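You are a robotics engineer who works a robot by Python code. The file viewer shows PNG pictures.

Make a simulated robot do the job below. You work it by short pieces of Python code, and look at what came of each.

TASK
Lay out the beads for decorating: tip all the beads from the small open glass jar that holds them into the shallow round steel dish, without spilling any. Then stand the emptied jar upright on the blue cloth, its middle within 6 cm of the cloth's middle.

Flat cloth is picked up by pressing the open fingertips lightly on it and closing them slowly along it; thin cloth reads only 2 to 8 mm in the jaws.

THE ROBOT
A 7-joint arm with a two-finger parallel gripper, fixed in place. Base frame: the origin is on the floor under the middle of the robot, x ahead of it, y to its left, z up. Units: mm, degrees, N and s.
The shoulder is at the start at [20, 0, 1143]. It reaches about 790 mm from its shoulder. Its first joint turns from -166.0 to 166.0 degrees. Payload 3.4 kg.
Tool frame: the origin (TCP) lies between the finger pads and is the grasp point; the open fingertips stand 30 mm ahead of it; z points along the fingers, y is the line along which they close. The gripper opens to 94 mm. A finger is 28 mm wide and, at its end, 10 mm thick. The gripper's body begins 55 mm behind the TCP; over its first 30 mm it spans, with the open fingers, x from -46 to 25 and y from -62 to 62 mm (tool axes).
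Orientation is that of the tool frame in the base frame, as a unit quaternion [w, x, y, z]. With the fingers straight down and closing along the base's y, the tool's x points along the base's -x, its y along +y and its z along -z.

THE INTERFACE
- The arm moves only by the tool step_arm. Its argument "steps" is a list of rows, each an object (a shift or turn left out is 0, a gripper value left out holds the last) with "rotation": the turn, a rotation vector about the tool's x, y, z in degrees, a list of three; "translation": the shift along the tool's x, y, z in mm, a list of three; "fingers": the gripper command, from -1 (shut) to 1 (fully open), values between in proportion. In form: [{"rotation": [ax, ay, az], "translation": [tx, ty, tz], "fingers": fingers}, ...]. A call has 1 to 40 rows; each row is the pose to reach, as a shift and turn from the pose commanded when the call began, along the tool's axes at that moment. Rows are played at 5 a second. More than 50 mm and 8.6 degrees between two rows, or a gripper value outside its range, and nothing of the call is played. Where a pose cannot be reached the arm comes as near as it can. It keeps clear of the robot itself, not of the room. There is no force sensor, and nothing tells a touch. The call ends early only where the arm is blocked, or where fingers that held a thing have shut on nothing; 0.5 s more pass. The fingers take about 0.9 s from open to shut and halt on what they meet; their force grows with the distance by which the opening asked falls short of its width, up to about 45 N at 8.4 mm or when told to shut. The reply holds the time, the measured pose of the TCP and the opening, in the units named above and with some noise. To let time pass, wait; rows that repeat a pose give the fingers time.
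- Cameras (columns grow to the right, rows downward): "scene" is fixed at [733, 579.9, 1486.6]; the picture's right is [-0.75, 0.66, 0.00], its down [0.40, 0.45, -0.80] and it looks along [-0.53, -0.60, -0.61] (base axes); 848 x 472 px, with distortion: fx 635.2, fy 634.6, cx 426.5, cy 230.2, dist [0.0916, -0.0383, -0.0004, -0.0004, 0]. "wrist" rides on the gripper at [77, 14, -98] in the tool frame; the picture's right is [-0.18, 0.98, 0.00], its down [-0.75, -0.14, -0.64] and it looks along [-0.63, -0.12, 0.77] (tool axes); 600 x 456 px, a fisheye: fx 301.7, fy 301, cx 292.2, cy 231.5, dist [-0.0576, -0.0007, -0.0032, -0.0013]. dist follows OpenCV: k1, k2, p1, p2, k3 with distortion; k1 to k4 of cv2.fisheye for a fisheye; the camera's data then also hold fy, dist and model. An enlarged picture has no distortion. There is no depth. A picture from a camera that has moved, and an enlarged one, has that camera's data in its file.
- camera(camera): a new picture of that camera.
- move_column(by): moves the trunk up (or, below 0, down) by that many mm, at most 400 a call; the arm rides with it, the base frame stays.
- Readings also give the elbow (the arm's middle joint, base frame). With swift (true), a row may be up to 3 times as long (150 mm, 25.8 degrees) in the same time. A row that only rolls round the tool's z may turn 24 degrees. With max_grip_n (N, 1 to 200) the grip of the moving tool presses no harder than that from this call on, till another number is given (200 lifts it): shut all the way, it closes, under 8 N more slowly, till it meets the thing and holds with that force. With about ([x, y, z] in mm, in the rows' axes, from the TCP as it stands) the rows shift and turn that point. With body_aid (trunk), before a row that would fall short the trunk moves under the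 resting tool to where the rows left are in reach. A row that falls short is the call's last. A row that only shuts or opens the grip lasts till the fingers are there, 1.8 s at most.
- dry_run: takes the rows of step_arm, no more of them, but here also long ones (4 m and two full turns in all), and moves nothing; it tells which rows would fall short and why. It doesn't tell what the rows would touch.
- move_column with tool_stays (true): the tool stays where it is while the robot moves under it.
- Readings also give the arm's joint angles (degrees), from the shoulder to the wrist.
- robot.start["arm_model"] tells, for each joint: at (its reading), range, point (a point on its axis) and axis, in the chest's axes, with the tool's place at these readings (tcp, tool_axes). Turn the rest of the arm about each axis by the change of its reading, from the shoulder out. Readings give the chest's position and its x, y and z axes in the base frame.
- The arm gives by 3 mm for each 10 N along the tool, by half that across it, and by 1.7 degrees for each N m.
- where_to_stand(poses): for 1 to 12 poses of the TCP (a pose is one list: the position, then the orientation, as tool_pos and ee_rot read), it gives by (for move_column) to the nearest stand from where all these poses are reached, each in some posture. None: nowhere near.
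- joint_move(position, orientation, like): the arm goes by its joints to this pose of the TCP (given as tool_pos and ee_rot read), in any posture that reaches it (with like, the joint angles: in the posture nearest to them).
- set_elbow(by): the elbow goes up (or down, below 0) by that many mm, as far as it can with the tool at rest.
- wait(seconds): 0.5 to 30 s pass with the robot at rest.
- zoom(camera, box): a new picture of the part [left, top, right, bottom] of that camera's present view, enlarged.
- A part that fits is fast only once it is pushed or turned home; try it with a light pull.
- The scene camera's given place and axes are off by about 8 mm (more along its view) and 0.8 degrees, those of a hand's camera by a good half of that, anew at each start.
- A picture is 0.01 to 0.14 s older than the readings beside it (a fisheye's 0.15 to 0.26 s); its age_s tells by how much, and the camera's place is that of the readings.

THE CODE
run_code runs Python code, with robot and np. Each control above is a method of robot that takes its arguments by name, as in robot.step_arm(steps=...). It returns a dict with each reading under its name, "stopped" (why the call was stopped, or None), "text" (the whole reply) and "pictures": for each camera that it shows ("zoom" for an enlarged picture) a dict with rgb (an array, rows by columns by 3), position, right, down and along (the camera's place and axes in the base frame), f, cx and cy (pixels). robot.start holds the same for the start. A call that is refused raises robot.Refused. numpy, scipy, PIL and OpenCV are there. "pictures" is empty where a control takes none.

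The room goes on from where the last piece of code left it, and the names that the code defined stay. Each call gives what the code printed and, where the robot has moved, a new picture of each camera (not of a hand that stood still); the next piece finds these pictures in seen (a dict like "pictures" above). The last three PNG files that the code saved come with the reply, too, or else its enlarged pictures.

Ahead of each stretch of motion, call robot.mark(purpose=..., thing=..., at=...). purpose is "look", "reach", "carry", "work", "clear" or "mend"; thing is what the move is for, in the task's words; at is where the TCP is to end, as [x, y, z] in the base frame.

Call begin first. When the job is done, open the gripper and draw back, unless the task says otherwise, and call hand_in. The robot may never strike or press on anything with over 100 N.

Request:
begin()

```text
The code runs in /workdir/runs/start0.
time: 0.0
tool_pos: [252.5, 320.3, 1173.2]
ee_rot: [0.0, 0.0, 1.0, -0.001]
width: 94.1
joint angles: [-46.6, 19.9, 13.1, 90.3, 12.9, 69.7, 46.9]
elbow: [111.5, 106.4, 1435.1]
trunk travel left (down, up): [-263.0, 123.0]
chest position: [1.0, 1.0, 1142.5]
chest axes: [[1.0, -0.0002, -0.0009], [0.0002, 1.0, -0.0017], [0.0009, 0.0017, 1.0]]
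at 0 s; pictures: scene, wrist
```

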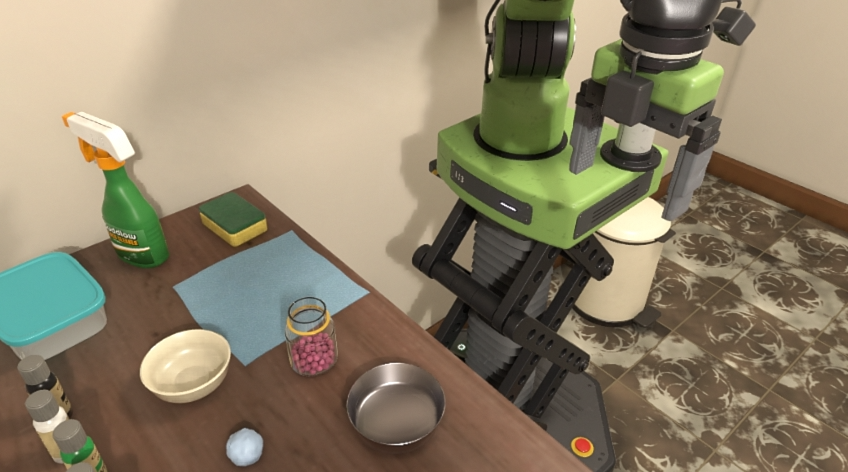

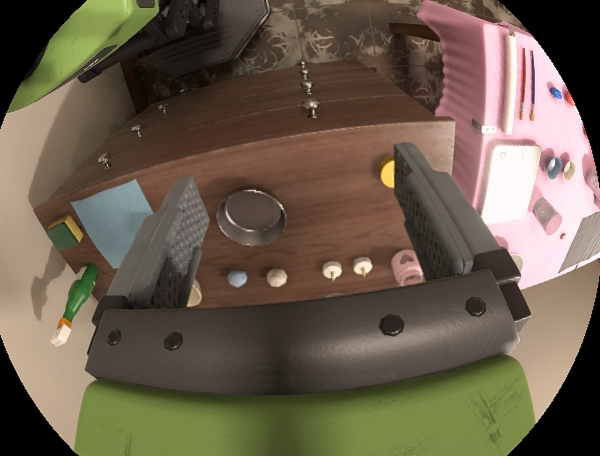

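```python
import json
s=robot.start
for k,v in s.items():
    if k!='pictures': print(k,v)
for c,p in s['pictures'].items():
    print(c,{k:(v if k!='rgb' else v.shape) for k,v in p.items()})
z1=robot.zoom(camera='scene',box=[260,280,380,390])
z2=robot.zoom(camera='scene',box=[330,345,470,460])
z3=robot.zoom(camera='wrist',box=[190,165,310,265])
for z in (z1,z2,z3):
    p=z['pictures']['zoom'];print({k:(v if k!='rgb' else v.shape) for k,v in p.items()})
```

```text
stopped None
text time: 0.0
tool_pos: [252.5, 320.3, 1173.2]
ee_rot: [0.0, 0.0, 1.0, -0.001]
width: 94.1
joint angles: [-46.6, 19.9, 13.1, 90.3, 12.9, 69.7, 46.9]
elbow: [111.5, 106.4, 1435.1]
trunk travel left (down, up): [-263.0, 123.0]
chest position: [1.0, 1.0, 1142.5]
chest axes: [[1.0, -0.0002, -0.0009], [0.0002, 1.0, -0.0017], [0.0009, 0.0017, 1.0]]
time 0.0
tool_pos [252.5, 320.3, 1173.2]
ee_rot [0.0, 0.0, 1.0, -0.001]
width 94.1
joint angles [-46.6, 19.9, 13.1, 90.3, 12.9, 69.7, 46.9]
elbow [111.5, 106.4, 1435.1]
trunk travel left (down, up) [-263.0, 123.0]
chest position [1.0, 1.0, 1142.5]
chest axes [[1.0, -0.0002, -0.0009], [0.0002, 1.0, -0.0017], [0.0009, 0.0017, 1.0]]
arm_model {'at': [-46.64, 19.94, 13.14, 90.3, 12.88, 69.74, 46.93], 'range': [[-164.0, 164.0], [-84.0, 118.0], [-147.0, 147.0], [2.0, 147.0], [-84.0, 84.0], [-115.0, 115.0], [-172.0, 172.0]], 'point': [[19.1, -1.7, -153.5], [19.0, -2.0, 0.8], [41.5, 21.8, 91.6], [110.1, 105.7, 292.2], [203.9, 266.4, 262.5], [249.9, 315.7, 237.8], [250.0, 315.8, 167.8]], 'axis': [[0.0009, 0.0017, -1.0], [-0.727, 0.6866, 0.0005], [0.2334, 0.2464, 0.9407], [-0.8548, 0.5131, 0.0777], [-0.2358, -0.2506, -0.9389], [-0.7303, 0.6831, 0.001], [0.0009, 0.0025, -1.0]], 'slides': [False, False, False, False, False, False, False], 'tcp': [250.1, 316.2, 32.8], 'tool_axes':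 [[-1.0, 0.0003, -0.0009], [0.0003, 1.0, 0.0025], [0.0009, 0.0025, -1.0]]}
scene {'position': array([ 733. ,  579.9, 1486.6]), 'right': array([-0.748 ,  0.6637,  0.    ]), 'down': array([ 0.4019,  0.4529, -0.7958]), 'along': array([-0.5282, -0.5953, -0.6056]), 'f': 635.2, 'cx': 426.5, 'cy': 230.2, 'fy': 634.6, 'dist': array([ 0.0916, -0.0383, -0.0004, -0.0004,  0.    ]), 'model': 'radial', 'age_s': 0.109, 'rgb': (472, 848, 3)}
wrist {'position': array([ 176. ,  333.4, 1269.8]), 'right': array([ 0.1842,  0.9829, -0.0011]), 'down': array([ 0.7537, -0.1405,  0.642 ]), 'along': array([ 0.6309, -0.1191, -0.7666]), 'f': 301.7, 'cx': 292.2, 'cy': 231.5, 'fy': 301.0, 'dist': array([-0.0576, -0.0007, -0.0032, -0.0013]), 'model': 'fisheye', 'age_s': 0.173, 'rgb': (456, 600, 3)}
{'position': array([ 733. ,  579.9, 1486.6]), 'right': array([-0.748 ,  0.6637,  0.    ]), 'down': array([ 0.4019,  0.4529, -0.7958]), 'along': array([-0.5282, -0.5953, -0.6056]), 'f': 2757.8, 'cx': 883.2, 'cy': -215.2, 'age_s': 0.109, 'rgb': (475, 848, 3)}
{'position': array([ 733. ,  579.9, 1486.6]), 'right': array([-0.748 ,  0.6637,  0.    ]), 'down': array([ 0.4019,  0.4529, -0.7958]), 'along': array([-0.5282, -0.5953, -0.6056]), 'f': 2668.7, 'cx': 534.5, 'cy': -480.6, 'age_s': 0.109, 'rgb': (475, 848, 3)}
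{'position': array([ 176. ,  333.4, 1269.8]), 'right': array([ 0.1842,  0.9829, -0.0011]), 'down': array([ 0.7537, -0.1405,  0.642 ]), 'along': array([ 0.6309, -0.1191, -0.7666]), 'f': 1420.6, 'cx': 514.4, 'cy': 384.6, 'age_s': 0.173, 'rgb': (600, 600, 3)}
at 0 s; pictures: 002_zoom.png, 003_zoom.png, 004_zoom.png
```

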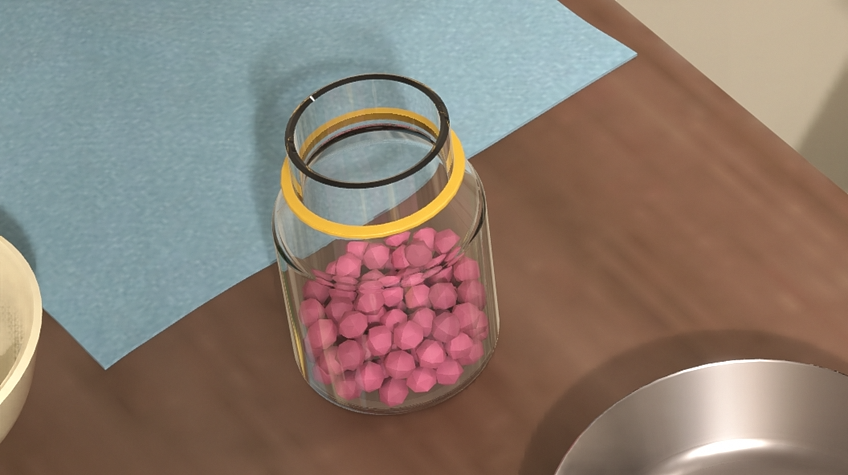

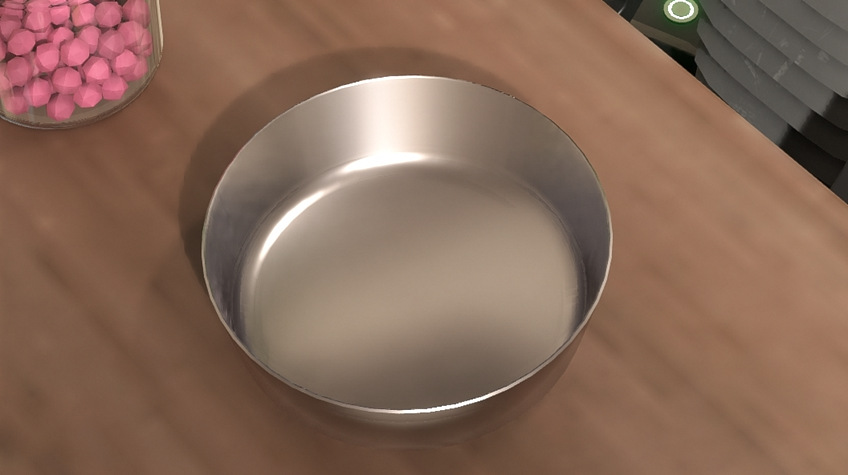

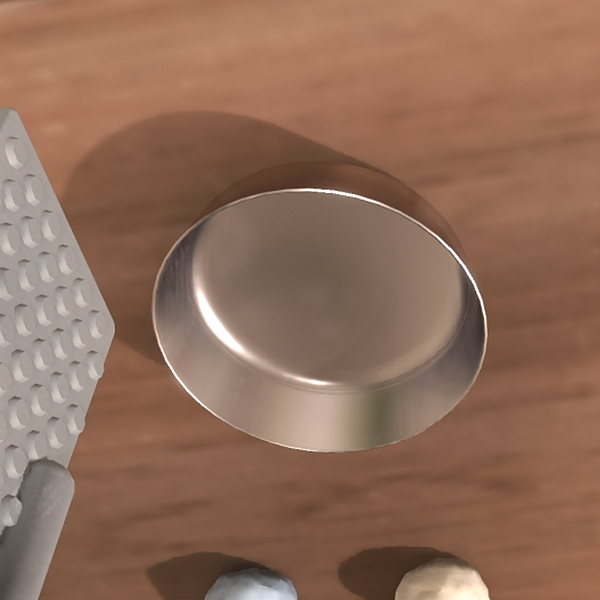

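```python
import cv2
from PIL import Image
from scipy.spatial.transform import Rotation as Rot
from scipy.optimize import least_squares
def ray(p,u,v):
    f=p['f'];fy=p.get('fy',f)
    K=np.array([[f,0,p['cx']],[0,fy,p['cy']],[0,0,1.]])
    m=p.get('model')
    pt=np.array([[[u,v]]],float)
    if m=='fisheye': x,y=cv2.fisheye.undistortPoints(pt,K,np.array(p['dist'],float))[0,0]
    elif m=='radial': x,y=cv2.undistortPoints(pt,K,np.array(p['dist'],float))[0,0]
    else: x,y=(u-p['cx'])/f,(v-p['cy'])/fy
    d=x*np.array(p['right'])+y*np.array(p['down'])+np.array(p['along'])
    return np.array(p['position'],float),d/np.linalg.norm(d)
def proj(p,P):
    P=np.atleast_2d(np.array(P,float))-np.array(p['position'])
    C=np.stack([P@np.array(p['right']),P@np.array(p['down']),P@np.array(p['along'])],1)
    f=p['f'];fy=p.get('fy',f)
    K=np.array([[f,0,p['cx']],[0,fy,p['cy']],[0,0,1.]])
    m=p.get('model')
    if m=='fisheye': return cv2.fisheye.projectPoints(C[None],np.zeros(3),np.zeros(3),K,np.array(p['dist'],float))[0][0]
    if m=='radial': return cv2.projectPoints(C,np.zeros(3),np.zeros(3),K,np.array(p['dist'],float))[0][:,0]
    return np.stack([C[:,0]/C[:,2]*f+p['cx'],C[:,1]/C[:,2]*fy+p['cy']],1)
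def onz(p,u,v,z):
    o,d=ray(p,u,v);return o+d*(z-o[2])/d[2]
def tri(*obs):
    A=np.zeros((3,3));b=np.zeros(3);rs=[]
    for p,u,v in obs:
        o,d=ray(p,u,v);M=np.eye(3)-np.outer(d,d);A+=M;b+=M@o;rs.append((o,M))
    X=np.linalg.solve(A,b);return X.round(1),[round(float(np.linalg.norm(M@(X-o))),1) for o,M in rs]
Z=lambda c,b: robot.zoom(camera=c,box=b)['pictures']['zoom']
sj=z1['pictures']['zoom'];sd=z2['pictures']['zoom'];wd=z3['pictures']['zoom']
S0=robot.start['pictures']['scene'];W0=robot.start['pictures']['wrist']
sc=Z('scene',[160,170,390,380]);wc=Z('wrist',[25,160,165,290]); wo=Z('wrist',[180,110,460,320])
```

```text
at 0 s; pictures: 005_zoom.png, 006_zoom.png, 007_zoom.png
```

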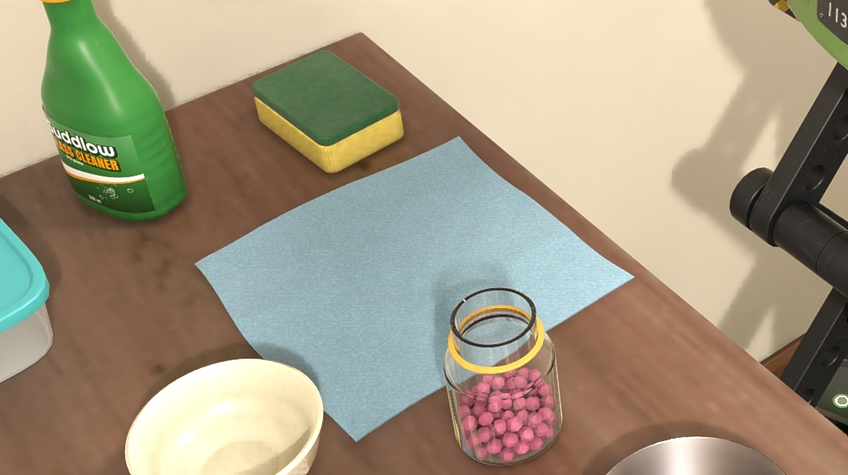

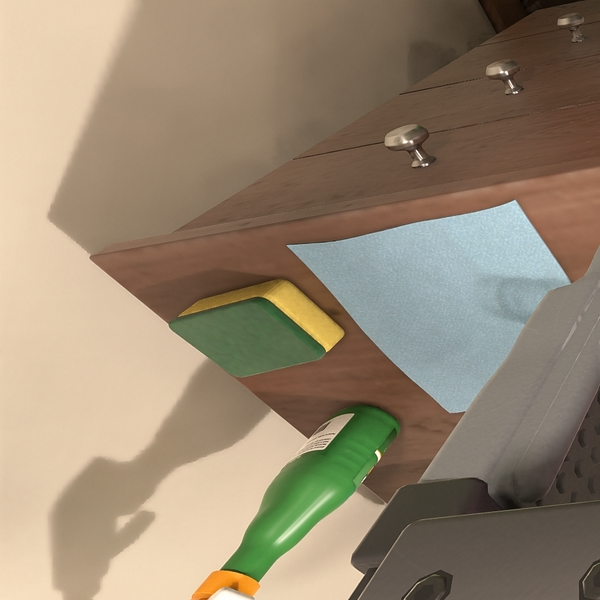

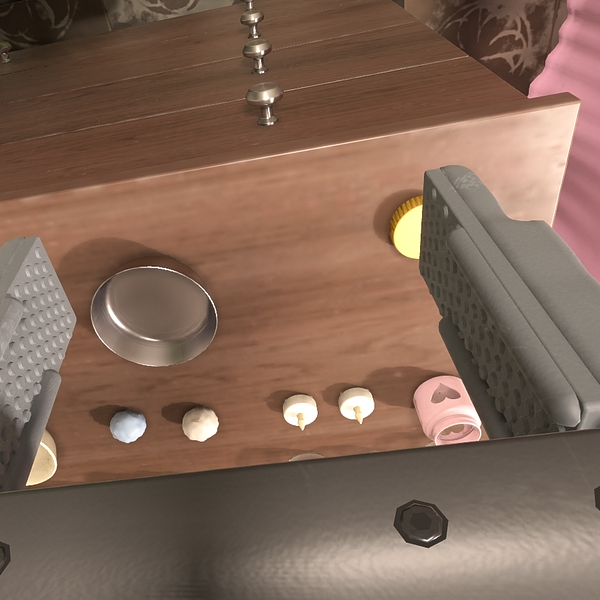

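```python
print('table corner',tri((sc,361,33),(wc,90,256)))
print('cloth c1',tri((sc,459,136.5),(wc,287,245.5)))
print('cloth c2',tri((sc,634,277),(wc,516,200)))
print('cotton',tri((S0,244.5,447),(wo,128,426)))
sdp=[(202,255),(207,215),(240,152),(300,103),(360,80),(410,75),(470,83),(520,100),(570,140),(602,190),(612,240),(603,288),(570,340),(520,383),(460,406),(400,412),(340,406),(280,378),(230,331),(209,290)]
wdp=[(153,315),(160,272),(190,228),(240,199),(310,189),(370,199),(420,225),(465,268),(487,330),(477,375),(440,420),(390,444),(335,451),(280,443),(220,417),(175,375)]
def circ_res(p,pts,c,r):
    return [np.linalg.norm(onz(p,u,v,c[2])[:2]-c[:2])-r for u,v in pts]
r=least_squares(lambda x:circ_res(sd,sdp,x[:3],x[3])+circ_res(wd,wdp,x[:3],x[3]),[450,200,950,55])
print(r.x,np.abs(r.fun).max())
for zt in (860,870,880,890,900):
    print(zt,[onz(sc,*q,zt).round(0)[:2] for q in [(459,136.5),(634,277),(357,441),(195,264)]])
```

```text
table corner (array([ 333.3, -350.9,  854.1]), [3.7, 3.7])
cloth c1 (array([ 351.1, -176.4,  860.3]), [2.6, 2.6])
cloth c2 (array([347.2,  24. , 861.3]), [2.2, 2.2])
cotton (array([605. , 138.9, 873.2]), [1.3, 1.3])
[452.52608254 213.21860375 890.9555186   55.72235922] 1.8953985063281067
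860 [array([ 350., -181.]), array([346.,  20.]), array([544.,  24.]), array([ 549., -177.])]
870 [array([ 356., -169.]), array([352.,  29.]), array([547.,  33.]), array([ 552., -165.])]
880 [array([ 362., -157.]), array([358.,  38.]), array([550.,  42.]), array([ 555., -153.])]
890 [array([ 368., -144.]), array([364.,  47.]), array([553.,  50.]), array([ 558., -141.])]
900 [array([ 374., -132.]), array([370.,  56.]), array([557.,  59.]), array([ 561., -129.])]
at 0 s; pictures: none, as the robot has not moved
```

```python
rim=[(286,137),(292,112),(313,93),(345,77),(378,73),(410,79),(437,96),(450,122),(444,150),(420,174),(385,186),(355,188),(320,182),(296,165)]
base=[(305,375),(320,395),(345,410),(380,416),(420,411),(455,396),(483,370),(497,342)]
for zt in (856,859,862):
    rb=least_squares(lambda x:circ_res(sj,base,np.array([x[0],x[1],zt+2]),x[2]),[480,70,30]);print(rb.x,np.abs(rb.fun).max())
for zr in (930,935,940,945,950,955,960):
    rb=least_squares(lambda x:circ_res(sj,rim,np.array([x[0],x[1],zr]),x[2]),[480,70,30]);print(zr,rb.x,np.abs(rb.fun).max())
bowl=[(141,372),(150,349),(170,335),(200,329),(222,336),(231,353),(222,375),(200,388),(170,393),(150,387)]
for zr in (890,900,910):
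    rb=least_squares(lambda x:circ_res(S0,bowl,np.array([x[0],x[1],zr]),x[2]),[580,0,50]);print('bowl',zr,rb.x,np.abs(rb.fun).max())
for n,u,v,z in [('ball2',200,423,875),('candle1',300,408,875),('candle2',356,402,875),('pinkjar',440,395,870),('yellow',415,228,870),('edge',0,202,859),('edge',580,101,859),('x',307,456,870)]:
    print(n,onz(wo,u,v,z).round(0))
for n,u,v,z in [('spray',140,255,859),('sponge',233,212,885),('box',45,295,920),('paint',55,410,859),('paint top',33,365,940)]:
    print(n,onz(S0,u,v,z).round(0))
```

```text
[473.41352078  69.92754258  29.28991316] 0.22279051795516125
[474.65239998  72.36139144  29.15012671] 0.22172723333066813
[475.89127912  74.7952402   29.01034033] 0.22066395714849207
930 [466.04547578  56.92502302  23.53593754] 1.0545194951127037
935 [468.44355821  61.62296572  23.32451158] 1.0450465983761248
940 [470.84164056  66.3209084   23.11308563] 1.035573715443217
945 [473.23972345  71.01885109  22.90165966] 1.02610085370992
950 [475.63780549  75.71679368  22.69023371] 1.0166280436857988
955 [478.03588741  80.41473685  22.47880776] 1.0071546379330876
960 [480.43396987  85.1126791   22.2673818 ] 0.997682197784524
bowl 890 [600.66076339  -5.43859628  51.12221797] 2.7151408306945726
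bowl 900 [602.8789873    4.37264406  50.26532528] 2.6696305688153075
bowl 910 [605.09721128  14.18388443  49.40843258] 2.6241203020002715
ball2 [612. 221. 875.]
candle1 [608. 331. 875.]
candle2 [609. 390. 875.]
pinkjar [620. 479. 870.]
yellow [414. 446. 870.]
edge [334. 113. 859.]
edge [338. 563. 859.]
x [698. 331. 870.]
spray [ 554. -280.  859.]
sponge [ 409. -255.  885.]
box [ 691. -196.  920.]
paint [738. -65. 859.]
paint top [736. -60. 940.]
at 0 s; pictures: none, as the robot has not moved
```

```python
def circ(c,r,n=72,ax=None):
    t=np.linspace(0,2*np.pi,n);P=np.stack([r*np.cos(t),r*np.sin(t),0*t],1)
    if ax is not None: P=P@ax.T
    return P+np.array(c)
def overlay(p,curves,name,scale=1):
    im=np.ascontiguousarray(p['rgb']).copy()
    if scale!=1: im=cv2.resize(im,None,fx=scale,fy=scale,interpolation=cv2.INTER_CUBIC)
    cols=[(255,0,0),(0,255,0),(0,0,255),(255,255,0),(0,255,255),(255,0,255)]
    for i,c in enumerate(curves):
        for u,v in proj(p,c): 
            if abs(u)<5000 and abs(v)<5000: cv2.circle(im,(int(round((u+.5)*scale-.5)),int(round((v+.5)*scale-.5))),1,cols[i%6],-1)
    Image.fromarray(im).save(name)
sj2=Z('scene',[275,292,350,380])
J=np.array([474.6,72.4,859])
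overlay(sj2,[circ(J+[0,0,h],r) for h,r in [(2,29.2),(55,29.5),(71,25),(87.5,22.8)]],'j.png',2)
Image.fromarray(cv2.resize(sj2['rgb'],None,fx=2,fy=2,interpolation=cv2.INTER_CUBIC)).save('j0.png')
sg=Z('scene',[540,0,790,230]);Image.fromarray(cv2.resize(sg['rgb'],None,fx=2,fy=2,interpolation=cv2.INTER_CUBIC)).save('g.png')
```

```text
at 0 s; pictures: j.png, j0.png, g.png
```

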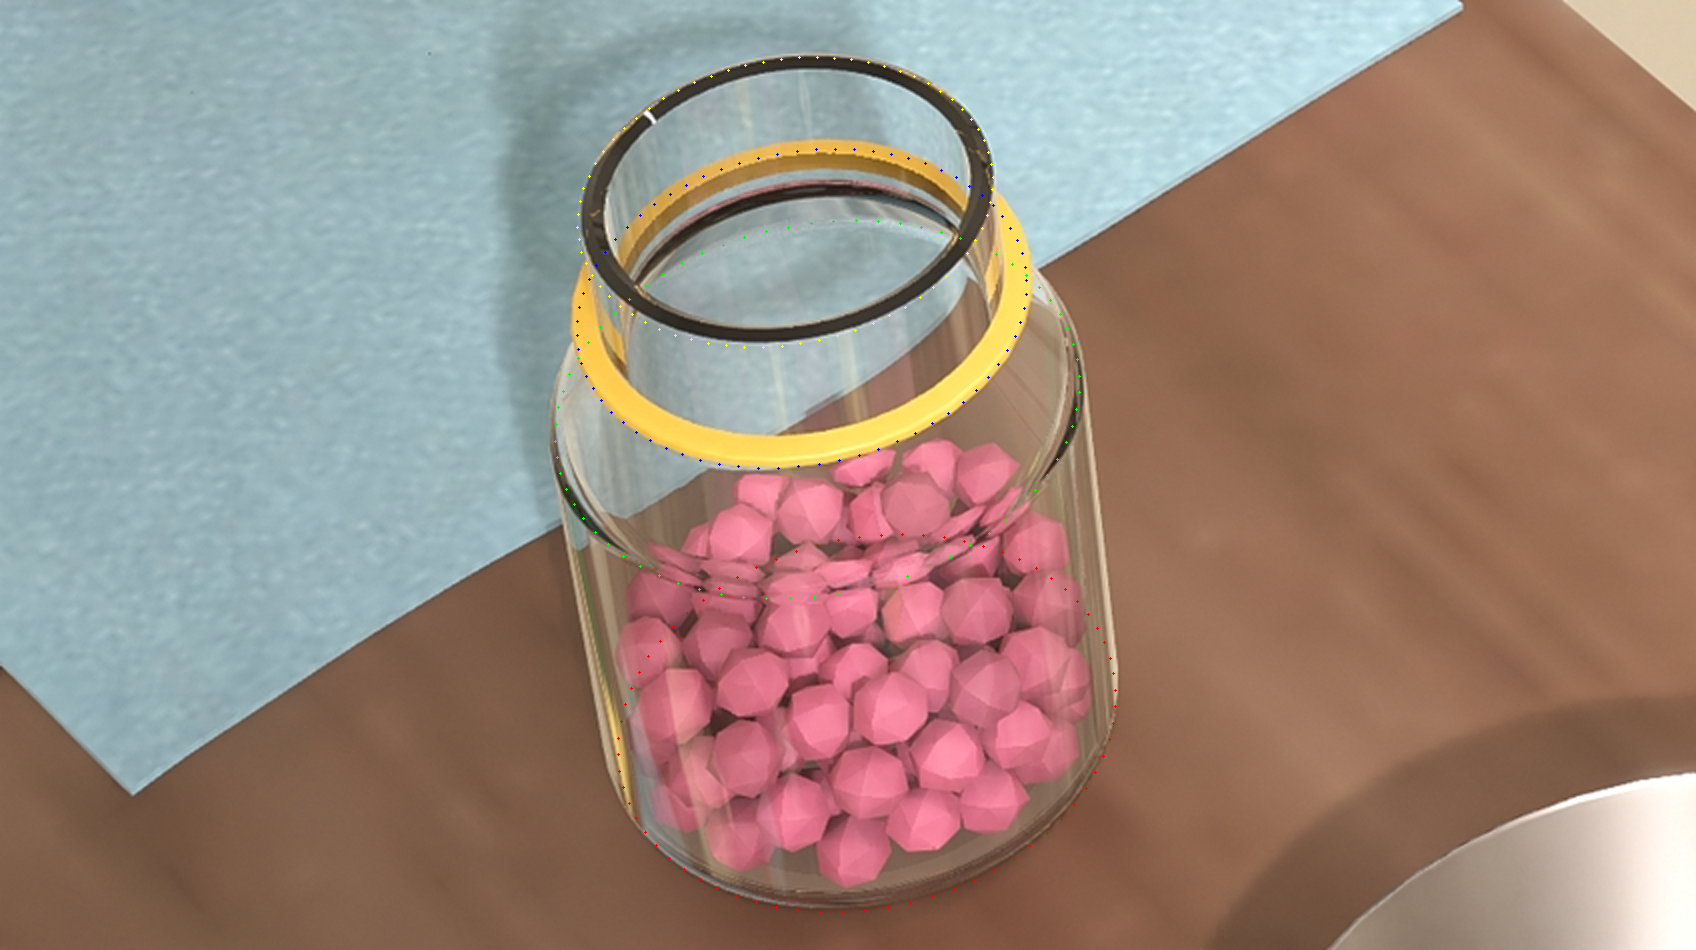

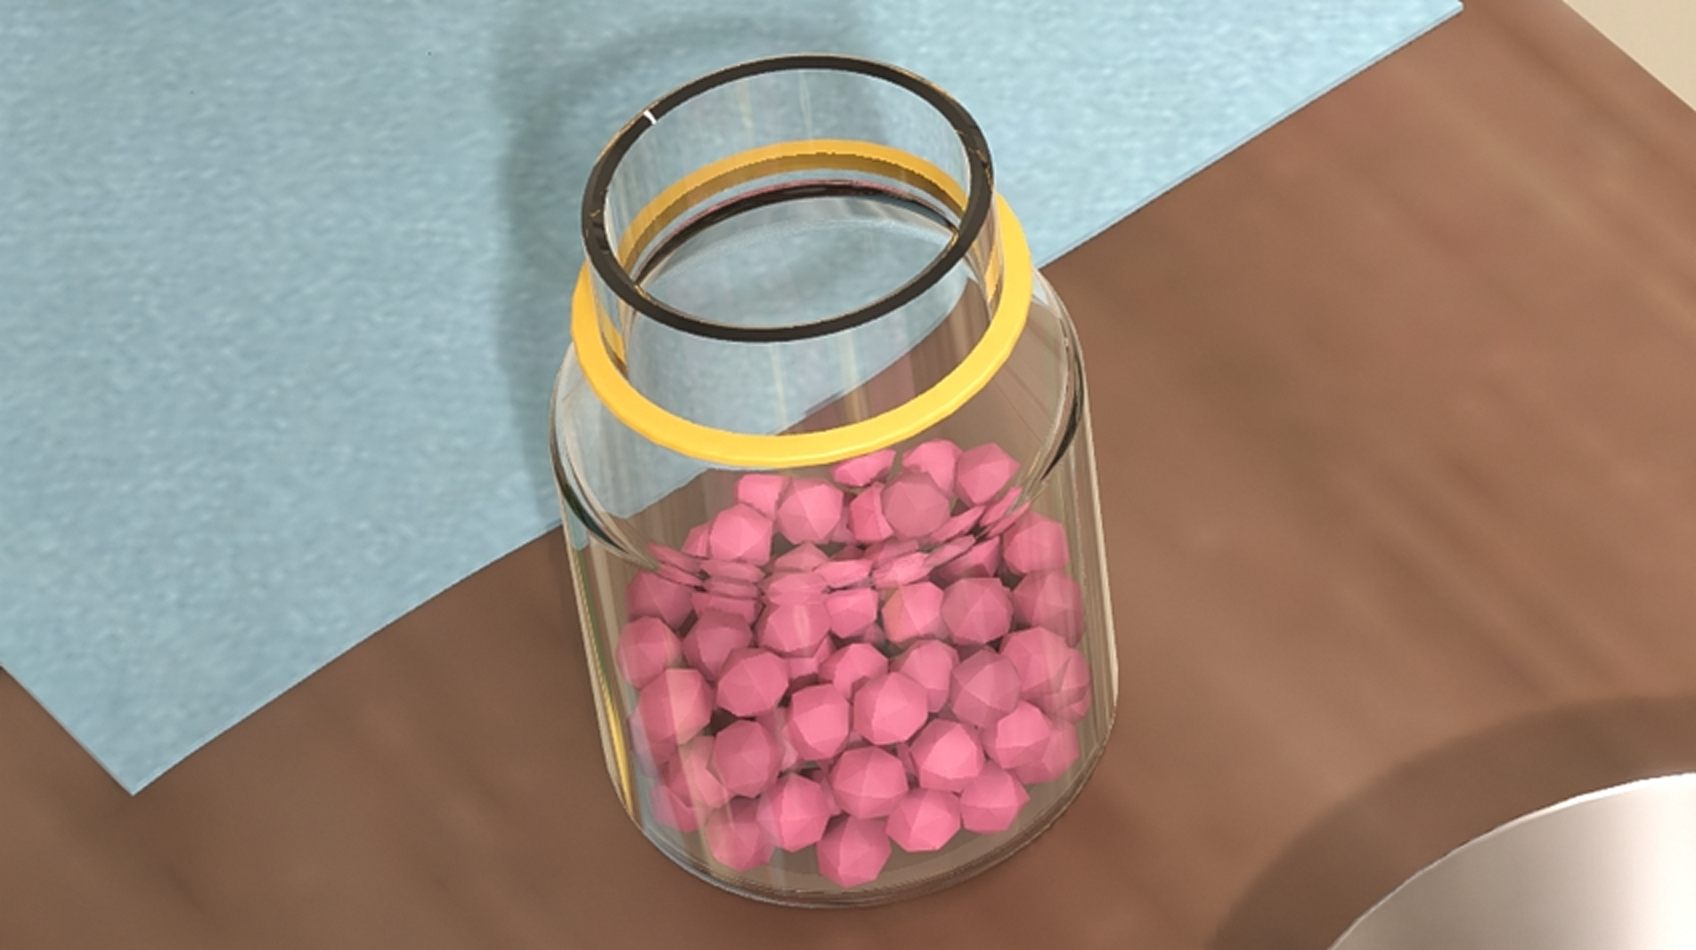

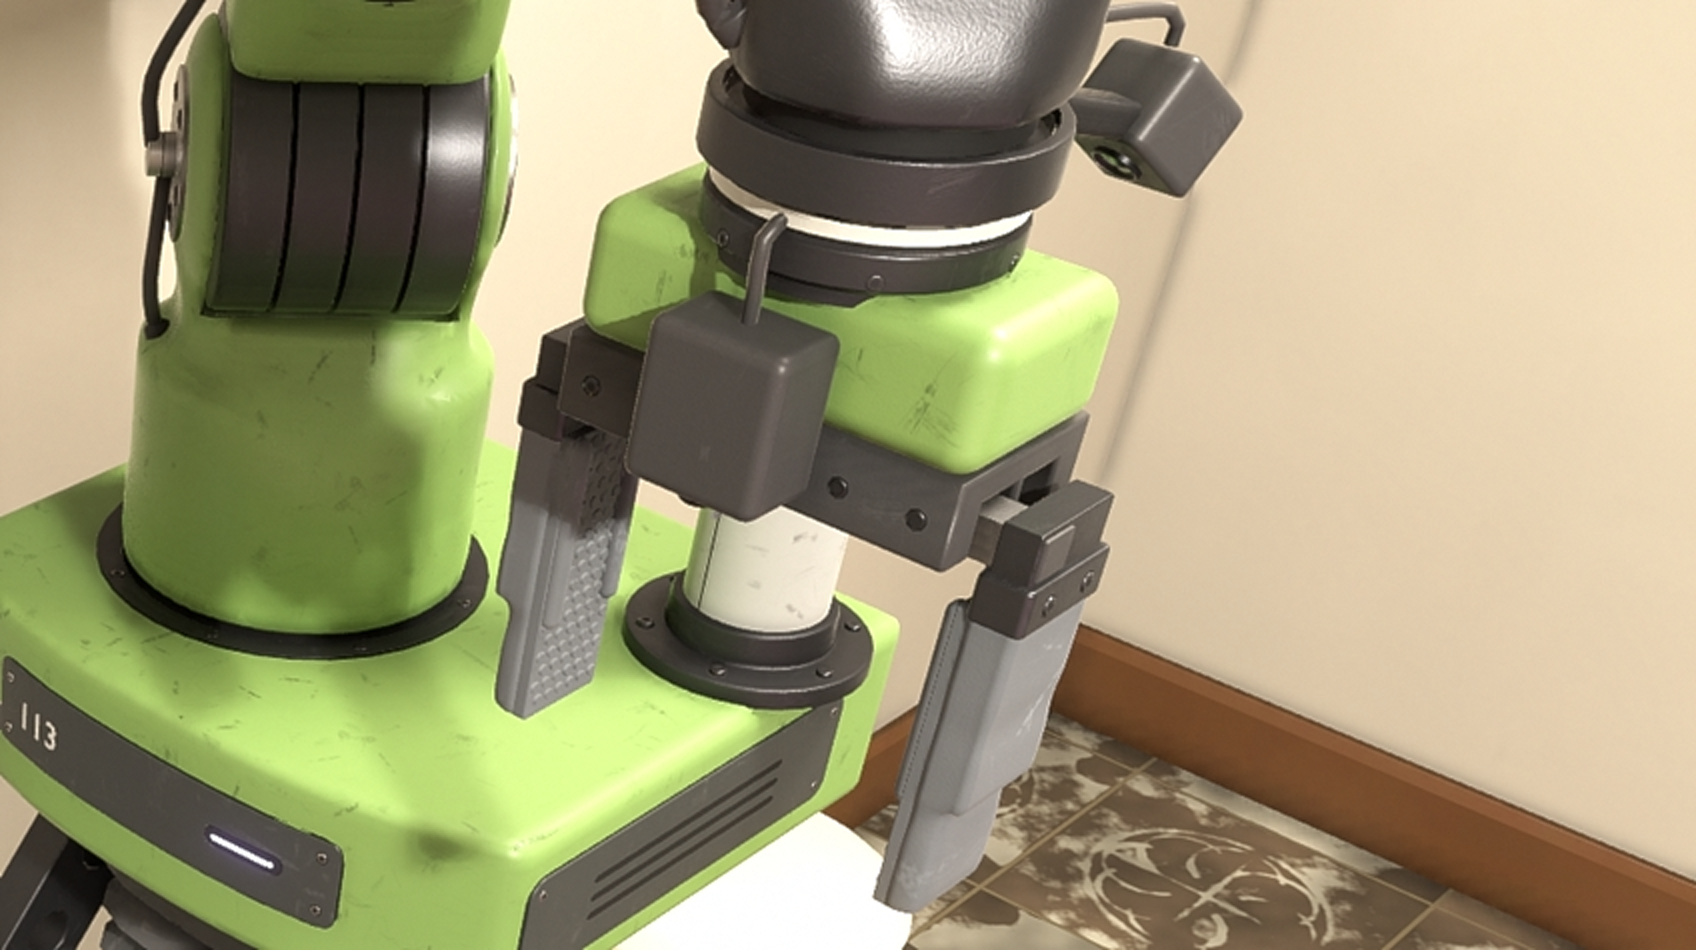

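```python
def q2R(q): return Rot.from_quat([q[1],q[2],q[3],q[0]]).as_matrix()
def R2q(R):
    q=Rot.from_matrix(R).as_quat();return [float(q[3]),float(q[0]),float(q[1]),float(q[2])]
def boxe(lo,hi,step=2.0):
    lo=np.array(lo,float);hi=np.array(hi,float);P=[]
    for a in range(3):
        b,c=[i for i in range(3) if i!=a]
        for vb in (lo[b],hi[b]):
            for vc in (lo[c],hi[c]):
                for t in np.linspace(lo[a],hi[a],int((hi[a]-lo[a])/step)+2):
                    p=np.zeros(3);p[a]=t;p[b]=vb;p[c]=vc;P.append(p)
    return np.array(P)
p0=np.array(s['tool_pos']);R0=q2R(s['ee_rot'])
Cax=np.array([[-0.184,0.983,0],[-0.754,-0.141,-0.642],[-0.631,-0.118,0.767]]).T
def hand(w,step=2.):
    h=w/2
    return dict(f=np.vstack([boxe([-14,h,5],[14,h+10,30],step),boxe([-14,-h-10,5],[14,-h,30],step),boxe([-14,h,-68],[14,h+15,5],step),boxe([-14,-h-15,-68],[14,-h,5],step)]),
      rail=boxe([-22,-46,-75],[22,46,-55],step),green=boxe([-25,-47,-105],[25,47,-75],step),box=boxe([-46,-15,-100],[-25,15,-62],step),
      cam=boxe([-13,-13,-26],[13,13,0],step)@Cax.T+[77,14,-98],
      wr=np.vstack([circ([0,0,z],r) for z,r in [(-110,31),(-125,34),(-140,34),(-170,42)]]))
overlay(sg,[v@R0.T+p0 for v in hand(94).values()],'g.png',2)
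```

```text
at 0 s; pictures: g.png
```

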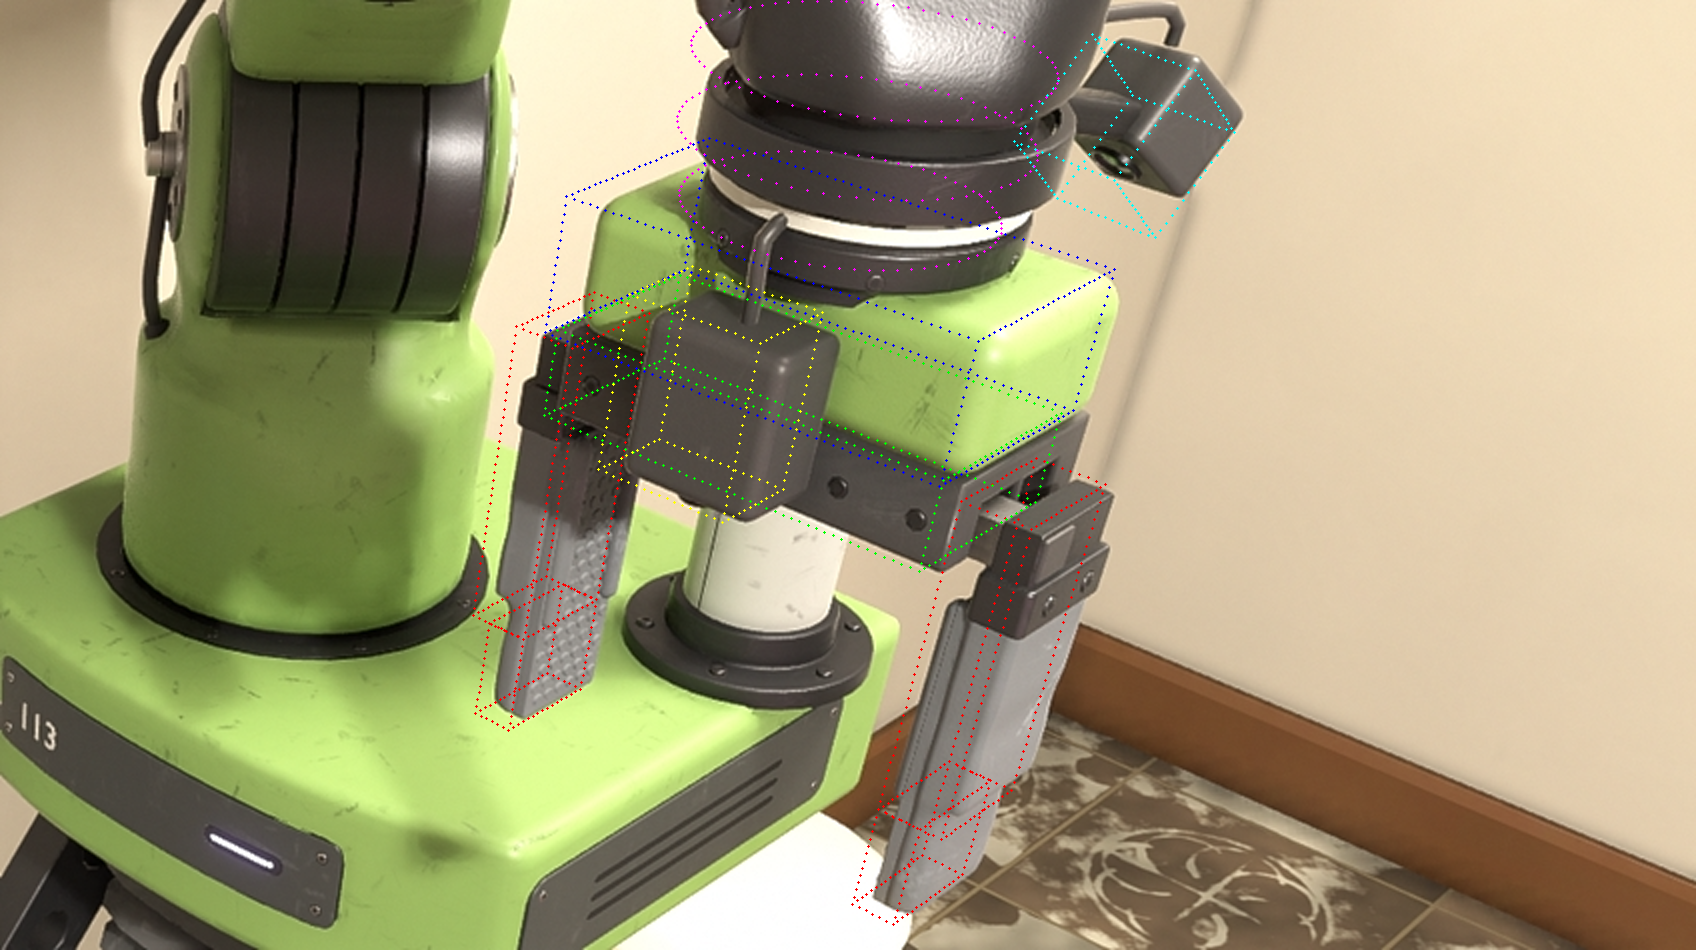

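```python
am=s['arm_model'];AT=np.array(am['at']);PT=np.array(am['point']);AX=np.array(am['axis']);RG=np.array(am['range'])
def fk(q,chest=np.array([1,1,1142.5])):
    R=np.eye(3);t=np.zeros(3);pts=[]
    for i in range(7):
        pts.append(R@PT[i]+t)
        Ri=Rot.from_rotvec(AX[i]/np.linalg.norm(AX[i])*np.radians(q[i]-AT[i])).as_matrix()
        t=t+R@(PT[i]-Ri@PT[i]);R=R@Ri
    return R@np.array(am['tcp'])+t+chest,R@np.array(am['tool_axes']).T,np.array(pts)+chest
def ik(p,R,q0,chest=np.array([1,1,1142.5])):
    def f(q):
        a,b,_=fk(q,chest);return np.r_[a-p,Rot.from_matrix(b@R.T).as_rotvec()*300,(q-q0)*0.02]
    r=least_squares(f,np.clip(q0,RG[:,0]+.1,RG[:,1]-.1),bounds=(RG[:,0],RG[:,1]));return r.x,np.linalg.norm(r.fun[:6])
def ori(yaw,e,phi):
    # tool z heads along azimuth yaw, e degrees below level; phi>0 tips the jar to the left (+y)
    return Rot.from_euler('z',yaw,degrees=True).as_matrix()@Rot.from_euler('y',-(90-e),degrees=True).as_matrix()@np.diag([-1.,1,-1])@Rot.from_euler('z',-phi,degrees=True).as_matrix()
ZT=859.;BETA=32.;GH=39.;GA=10.
u_t=np.array([-np.cos(np.radians(BETA)),0,-np.sin(np.radians(BETA))])
Rg=ori(5,BETA,0);pg=J+[0,0,GH]-GA*Rg[:,2]
print(pg,Rg@u_t,{k:round((v@Rg.T+pg)[:,2].min()-ZT,1) for k,v in hand(94).items()})
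qg,err=ik(pg,Rg,AT);print(qg.round(0),err)
for yaw,e,phi,p in [(10,40,45,[460,130,950]),(15,45,90,[455,150,940]),(15,45,130,[470,170,935]),(15,38,150,[480,185,935]),(15,20,155,[480,200,940]),(15,0,160,[470,205,945]),(15,-8,160,[470,205,950])]:
    R=ori(yaw,e,phi);qg,err=ik(np.array(p,float),R,qg);u=R@u_t
    print(yaw,e,phi,'tilt',np.degrees(np.arccos(u[2])).round(0),'az',np.degrees(np.arctan2(u[1],u[0])).round(0),qg.round(0),round(err,1))
```

```text
[466.15178983  71.66087738 903.29919264] [-1.18314637e-16 -2.08541909e-18  1.00000000e+00] {'f': np.float64(16.5), 'rail': np.float64(54.8), 'green': np.float64(62.8), 'box': np.float64(98.4), 'cam': np.float64(12.8), 'wr': np.float64(76.3)}
[-27.  64. -10. 131.  28. -67.  44.] 0.03132669150077495
10 40 45 tilt 37.0 az 102.0 [-25.  48.  -2. 131.  14. -46. -25.] 0.0
15 45 90 tilt 68.0 az 129.0 [-23.  47.  -1. 128.   7. -39. -80.] 0.0
15 45 130 tilt 91.0 az 154.0 [ -27.   49.   -3.  123.    7.  -36. -117.] 0.0
15 38 150 tilt 105.0 az 169.0 [ -32.   53.   -5.  122.   12.  -45. -130.] 0.0
15 20 155 tilt 123.0 az 170.0 [-48.  70. -11. 122.  60. -62. -77.] 0.1
15 0 160 tilt 143.0 az 166.0 [-70. 103. -35. 116.  84. -41. -23.] 0.0
15 -8 160 tilt 150.0 az 160.0 [-73. 110. -38. 111.  84. -31. -19.] 0.0
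at 0 s; pictures: none, as the robot has not moved
```

```python
for dz in (-120,-180,-240):
  for yw in (-25,-5,15):
    ch=np.array([1,1,1142.5+dz]);print('dz',dz,'yaw',yw)
    Rg=ori(yw,BETA,0);pg=J+[0,0,GH]-GA*Rg[:,2]
    qg,err=ik(pg,Rg,AT,ch);print('  grasp',qg.round(0),round(err,1))
    Rp=ori(yw-15,BETA,0);qp,err=ik(np.array([450,-78,ZT+GH])-GA*Rp[:,2],Rp,qg,ch);print('  place',qp.round(0),round(err,1))
    for e,phi,p in [(40,45,[460,130,950]),(45,90,[455,150,940]),(45,130,[470,170,935]),(38,150,[480,185,935]),(20,155,[480,200,940]),(0,160,[470,205,945]),(-8,160,[470,205,950])]:
        R=ori(yw,e,phi);qg,err=ik(np.array(p,float),R,qg,ch)
        if e<40 or phi==90: print('  ',e,phi,qg.round(0),round(err,1))
```

```text
dz -120 yaw -25
  grasp [-44.  44. -10. 126.  45. -17.  66.] 0.0
  place [-30.  43. -17. 135.  41. -25.  69.] 0.0
   45 90 [-50.  35. -11. 114.  34.   9. -36.] 0.0
   38 150 [-58.  44. -19. 105.  36.  10. -93.] 0.0
   20 155 [-67.  55. -23. 105.  50.   4. -86.] 0.0
   0 160 [-74.  70. -27. 103.  65.   3. -78.] 0.0
   -8 160 [-75.  76. -29. 101.  70.   4. -75.] 0.0
dz -120 yaw -5
  grasp [-32.  39.  -7. 136.  32. -43.  45.] 0.0
  place [-14.  38. -12. 143.  26. -51.  40.] 0.0
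   45 90 [-38.  29.  -4. 123.  26.  -8. -55.] 0.0
   38 150 [ -45.   36.   -8.  117.   31.  -12. -108.] 0.0
   20 155 [-57.  47. -12. 121.  51. -26. -90.] 0.0
   0 160 [-68.  67. -20. 121.  75. -27. -63.] 0.0
   -8 160 [-69.  75. -23. 118.  82. -24. -54.] 0.0
dz -120 yaw 15
  grasp [  4.  37.   8. 138. -14. -50. -22.] 0.1
  place [ 32.  38.   9. 143. -29. -50. -42.] 0.0
   45 90 [-15.  26.  10. 128.  10. -18. -83.] 0.0
   38 150 [ -22.   32.    8.  124.   15.  -26. -138.] 0.0
   20 155 [ -35.   41.    3.  130.   37.  -54. -117.] 0.0
   0 160 [-70.  84. -41. 132.  84. -55. -24.] 0.1
   -8 160 [-74.  95. -48. 129.  84. -45. -13.] 0.0
dz -180 yaw -25
  grasp [-43.  33.  -8. 126.  45. -10.  57.] 0.0
  place [-29.  31. -15. 134.  41. -16.  58.] 0.0
   45 90 [-50.  28. -11. 109.  37.  18. -44.] 0.0
   38 150 [ -58.   37.  -19.  102.   39.   17. -101.] 0.0
   20 155 [-67.  46. -22. 104.  52.   7. -95.] 0.0
   0 160 [-74.  60. -27. 105.  66.   1. -86.] 0.0
   -8 160 [-74.  66. -29. 104.  72.   1. -82.] 0.0
dz -180 yaw -5
  grasp [-29.  27.  -5. 135.  28. -32.  34.] 0.0
  place [-12.  24. -12. 142.  19. -38.  28.] 0.0
   45 90 [-37.  21.  -3. 119.  26.   3. -60.] 0.0
   38 150 [ -45.   28.   -7.  114.   31.   -3. -115.] 0.0
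   20 155 [ -55.   36.   -9.  120.   49.  -21. -102.] 0.0
   0 160 [-66.  54. -18. 124.  74. -29. -74.] 0.0
   -8 160 [-68.  62. -21. 122.  82. -28. -63.] 0.0
dz -180 yaw 15
  grasp [ -3.  24.  -1. 137. -15. -38. -16.] 0.0
  place [ 19.  24.  -7. 142. -30. -38. -31.] 0.0
   45 90 [-20.  17.   3. 124.   6.  -5. -85.] 0.0
   38 150 [ -26.   23.    2.  121.   11.  -15. -140.] 0.0
   20 155 [ -34.   29.    0.  129.   26.  -44. -129.] 0.0
   0 160 [-67.  64. -34. 135.  80. -60. -46.] 0.1
   -8 160 [-73.  82. -50. 134.  84. -54. -19.] 0.0
dz -240 yaw -25
  grasp [-42.  24.  -7. 122.  45.  -1.  47.] 0.0
  place [-29.  20. -15. 130.  41.  -6.  47.] 0.0
   45 90 [-51.  22. -11. 103.  41.  27. -53.] 0.0
   38 150 [ -59.   31.  -20.   96.   42.   25. -109.] 0.0
   20 155 [ -68.   39.  -24.  100.   54.   11. -105.] 0.0
   0 160 [-74.  51. -28. 105.  67.   2. -96.] 0.0
   -8 160 [-75.  57. -30. 104.  72.  -1. -91.] 0.0
dz -240 yaw -5
  grasp [-28.  16.  -5. 131.  25. -20.  26.] 0.0
  place [-14.  12. -14. 138.  17. -24.  21.] 0.0
   45 90 [-38.  14.  -3. 113.  27.  14. -66.] 0.0
   38 150 [ -45.   21.   -7.  109.   31.    7. -122.] 0.0
   20 155 [ -54.   27.   -8.  117.   47.  -14. -112.] 0.0
   0 160 [-64.  42. -15. 123.  71. -28. -88.] 0.0
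   -8 160 [-66.  49. -19. 123.  80. -30. -76.] 0.0
dz -240 yaw 15
  grasp [ -9.  14.  -8. 133. -14. -24. -12.] 0.0
  place [  8.  12. -18. 138. -26. -23. -22.] 0.0
   45 90 [-24.  10.  -2. 117.   5.   8. -85.] 0.0
   38 150 [ -30.   16.   -3.  115.    9.   -2. -142.] 0.0
   20 155 [ -36.   19.   -3.  126.   20.  -32. -137.] 0.0
   0 160 [-57.  38. -19. 134.  62. -59. -90.] 0.1
   -8 160 [-68.  58. -38. 134.  84. -60. -45.] 0.1
at 0 s; pictures: none, as the robot has not moved
```

```python
D=np.array([452.5,213.2,891.]);DR=56.
JH=87.5
def jar_axes(u_t):
    w=np.cross([0,1,0],u_t);w/=np.linalg.norm(w);return np.stack([w,np.cross(u_t,w),u_t],1)
def jar_pts(b_t,u_t):
    A=jar_axes(u_t)
    prof=[(h,29.7) for h in np.arange(0,56,3.)]+[(59,28),(62,26),(65,24),(68,23),(71,25.5),(73,25.5)]+[(h,23) for h in np.arange(75.5,88,3.)]
    return np.vstack([circ(b_t+h*u_t,r,48,A) for h,r in prof])
b_t=np.array([0,0,GA])-GH*u_t
HP=np.vstack(list(hand(58).values()));ALL=np.vstack([HP,jar_pts(b_t,u_t)])
def dish_d(P):
    r=np.linalg.norm(P[:,:2]-D[:2],axis=1);q=np.stack([r,P[:,2]],1)
    a=np.array([48,ZT]);b=np.array([DR,D[2]]);t=np.clip((q-a)@(b-a)/((b-a)@(b-a)),0,1)
    return np.minimum(np.linalg.norm(q-a-t[:,None]*(b-a),axis=1),P[:,2]-ZT-8)
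def lip_of(R):
    u=R@u_t;g=np.array([0,0,-1.]);g=g-u*(g@u);g/=np.linalg.norm(g)+1e-9
    return R@(b_t+JH*u_t)+20.5*g,u
def lowest(R,lipxy,m=6):
    l,u=lip_of(R);P=ALL@R.T-l
    for z in np.arange(990,870,-1.):
        if dish_d(P+[lipxy[0],lipxy[1],z]).min()<m: return z+1
    return 870
def phi_for(th,e):
    b=np.radians(BETA);c=(np.cos(np.radians(th))-np.sin(b)*np.sin(np.radians(e)))/np.cos(b)/np.cos(np.radians(e))
    return np.degrees(np.arccos(c)) if abs(c)<=1 else None
for th in (85,95,105,115,125,135,148):
    out=[]
    for e in (-5,5,15,25,35,42,50,58):
        ph=phi_for(th,e)
        if ph is None: continue
        R=ori(8,e,ph);l,u=lip_of(R);d=u[:2]/np.linalg.norm(u[:2])
        out.append((e,int(ph),[int(lowest(R,D[:2]-o*d)) for o in (5,18)]))
    print(th,out)
for y in (-120,-80,0): 
    o,d=ray(S0,424,258);print(o+d*(y-o[1])/d[1])
```

```text
85 [(-5, 80, [934, 933]), (5, 87, [925, 924]), (15, 93, [925, 923]), (25, 100, [926, 923]), (35, 108, [925, 921]), (42, 115, [924, 916]), (50, 125, [922, 910]), (58, 143, [916, 910])]
95 [(-5, 92, [928, 928]), (5, 99, [915, 918]), (15, 105, [918, 916]), (25, 113, [919, 912]), (35, 124, [917, 904]), (42, 134, [914, 903]), (50, 154, [905, 903])]
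105 [(-5, 104, [922, 922]), (5, 111, [910, 910]), (15, 118, [910, 907]), (25, 128, [909, 899]), (35, 144, [903, 897]), (42, 166, [894, 897])]
115 [(-5, 116, [915, 915]), (5, 123, [903, 902]), (15, 133, [900, 895]), (25, 147, [895, 890])]
125 [(-5, 128, [908, 907]), (5, 137, [891, 892]), (15, 150, [888, 883])]
135 [(-5, 141, [901, 901]), (5, 153, [890, 889])]
148 [(-5, 161, [900, 901])]
[ 118.36112343 -120.          711.16920503]
[153.48836312 -80.         755.48586712]
[223.74284252   0.         844.11919131]
at 0 s; pictures: none, as the robot has not moved
```

```python
from scipy.interpolate import PchipInterpolator as PI
cmd=[p0.copy(),R0.copy()]
def rows_of(poses,fingers=None):
    rows=[]
    for i,(p,R) in enumerate(poses):
        r=dict(translation=(cmd[1].T@(p-cmd[0])).round(2).tolist(),rotation=np.degrees(Rot.from_matrix(cmd[1].T@R).as_rotvec()).round(3).tolist())
        if fingers is not None: r['fingers']=float(fingers[i] if hasattr(fingers,'__len__') else fingers)
        rows.append(r)
    return rows
def go(poses,fingers=None,**k):
    r=robot.step_arm(steps=rows_of(poses,fingers),**k)
    print(r['text'])
    if r['stopped'] is None: cmd[0],cmd[1]=poses[-1][0].copy(),poses[-1][1].copy()
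    else: cmd[0],cmd[1]=np.array(r['tool_pos']),q2R(r['ee_rot'])
    print('err',(np.array(r['tool_pos'])-poses[-1][0]).round(1),np.degrees(Rot.from_matrix(q2R(r['ee_rot'])@poses[-1][1].T).as_rotvec()).round(2))
    return r
def ease(n):
    t=np.arange(1,n+1)/n;return t*t*(3-2*t)
YAW=8.
Rg=ori(YAW,BETA,0);pg=J+[0,0,GH]-GA*Rg[:,2]
pa=np.array([408,63,1180.])
poses=[(p0+(pa-p0)*t,ori(YAW*t,90-45*t,0)) for t in ease(11)]
d=robot.dry_run(steps=rows_of(poses));print(d['text'])
```

```text
every row is in reach
at 0 s; pictures: scene, wrist
```

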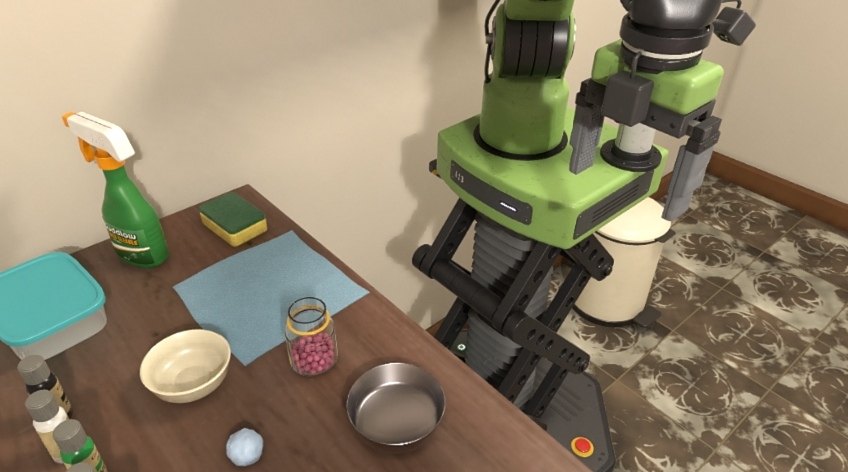

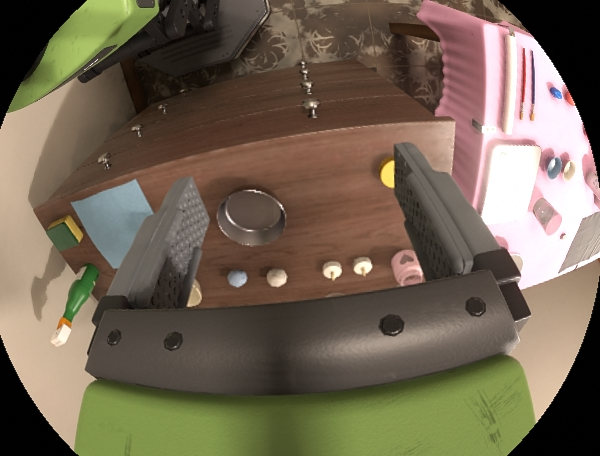

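```python
robot.mark(purpose='reach',thing='small open glass jar',at=pg.round(0).tolist())
r=go(poses,1)
r=robot.move_column(by=-200);print(r['text'])
cmd[0]=cmd[0]+[0,0,-200]
r1=r
W1=robot.camera(camera='wrist')['pictures']['wrist']
print(proj(W1,[J,J+[0,0,88],D]))
```

```text
time: 3.2
tool_pos: [405.5, 61.6, 1181.5]
ee_rot: [0.38, -0.063, 0.922, 0.027]
width: 94.1
joint angles: [-25.1, -1.5, -14.7, 131.5, 1.9, 5.2, 1.4]
elbow: [47.1, 3.6, 1467.1]
joints allow a turn about the tool's z of: [170.0, -170.0]
trunk travel left (down, up): [-263.0, 123.0]
chest position: [1.2, 1.5, 1142.7]
chest axes: [[1.0, 0.0, -0.0007], [0.0, 1.0, -0.0008], [0.0007, 0.0008, 1.0]]
err [-2.5 -1.4  1.5] [ 0.08  0.21 -0.14]
time: 6.2
tool_pos: [405.8, 60.9, 982.2]
ee_rot: [0.38, -0.063, 0.922, 0.027]
width: 94.1
joint angles: [-23.6, -1.5, -13.4, 131.3, 1.8, 5.4, 1.3]
elbow: [43.4, 4.8, 1266.9]
trunk travel left (down, up): [-63.0, 323.0]
chest position: [0.4, 1.2, 943.7]
chest axes: [[1.0, 0.0, -0.0009], [0.0, 1.0, -0.0008], [0.0009, 0.0008, 1.0]]
[[285.85908924  78.53487456]
 [302.16510417 185.98630381]
 [468.72542756  97.68926296]]
at 6 s; pictures: scene, wrist
```

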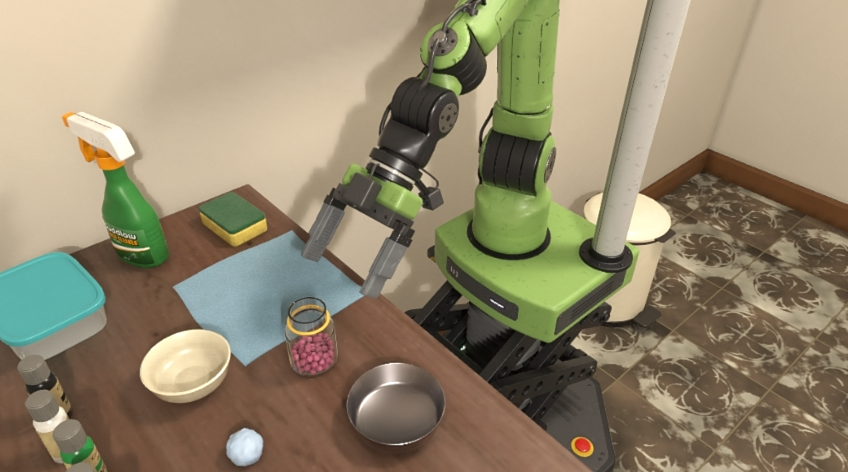

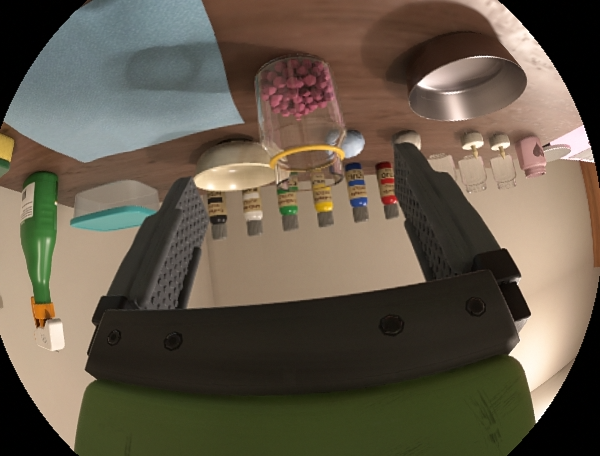

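```python
wj=Z('wrist',[225,45,375,200]);wd1=Z('wrist',[395,15,540,140]);sg1=Z('scene',[290,140,450,310])
overlay(wj,[circ(J+[0,0,h],r) for h,r in [(0,29.2),(55,29.5),(71,25),(87.5,22.8)]],'a.png',2)
overlay(wd1,[circ(D,DR),circ([D[0],D[1],ZT],48)],'b.png',2)
p1=np.array(r1['tool_pos']);R1=q2R(r1['ee_rot'])
overlay(sg1,[v@R1.T+p1 for v in hand(94).values()],'c.png',2)
```

```text
at 6 s; pictures: a.png, b.png, c.png
```

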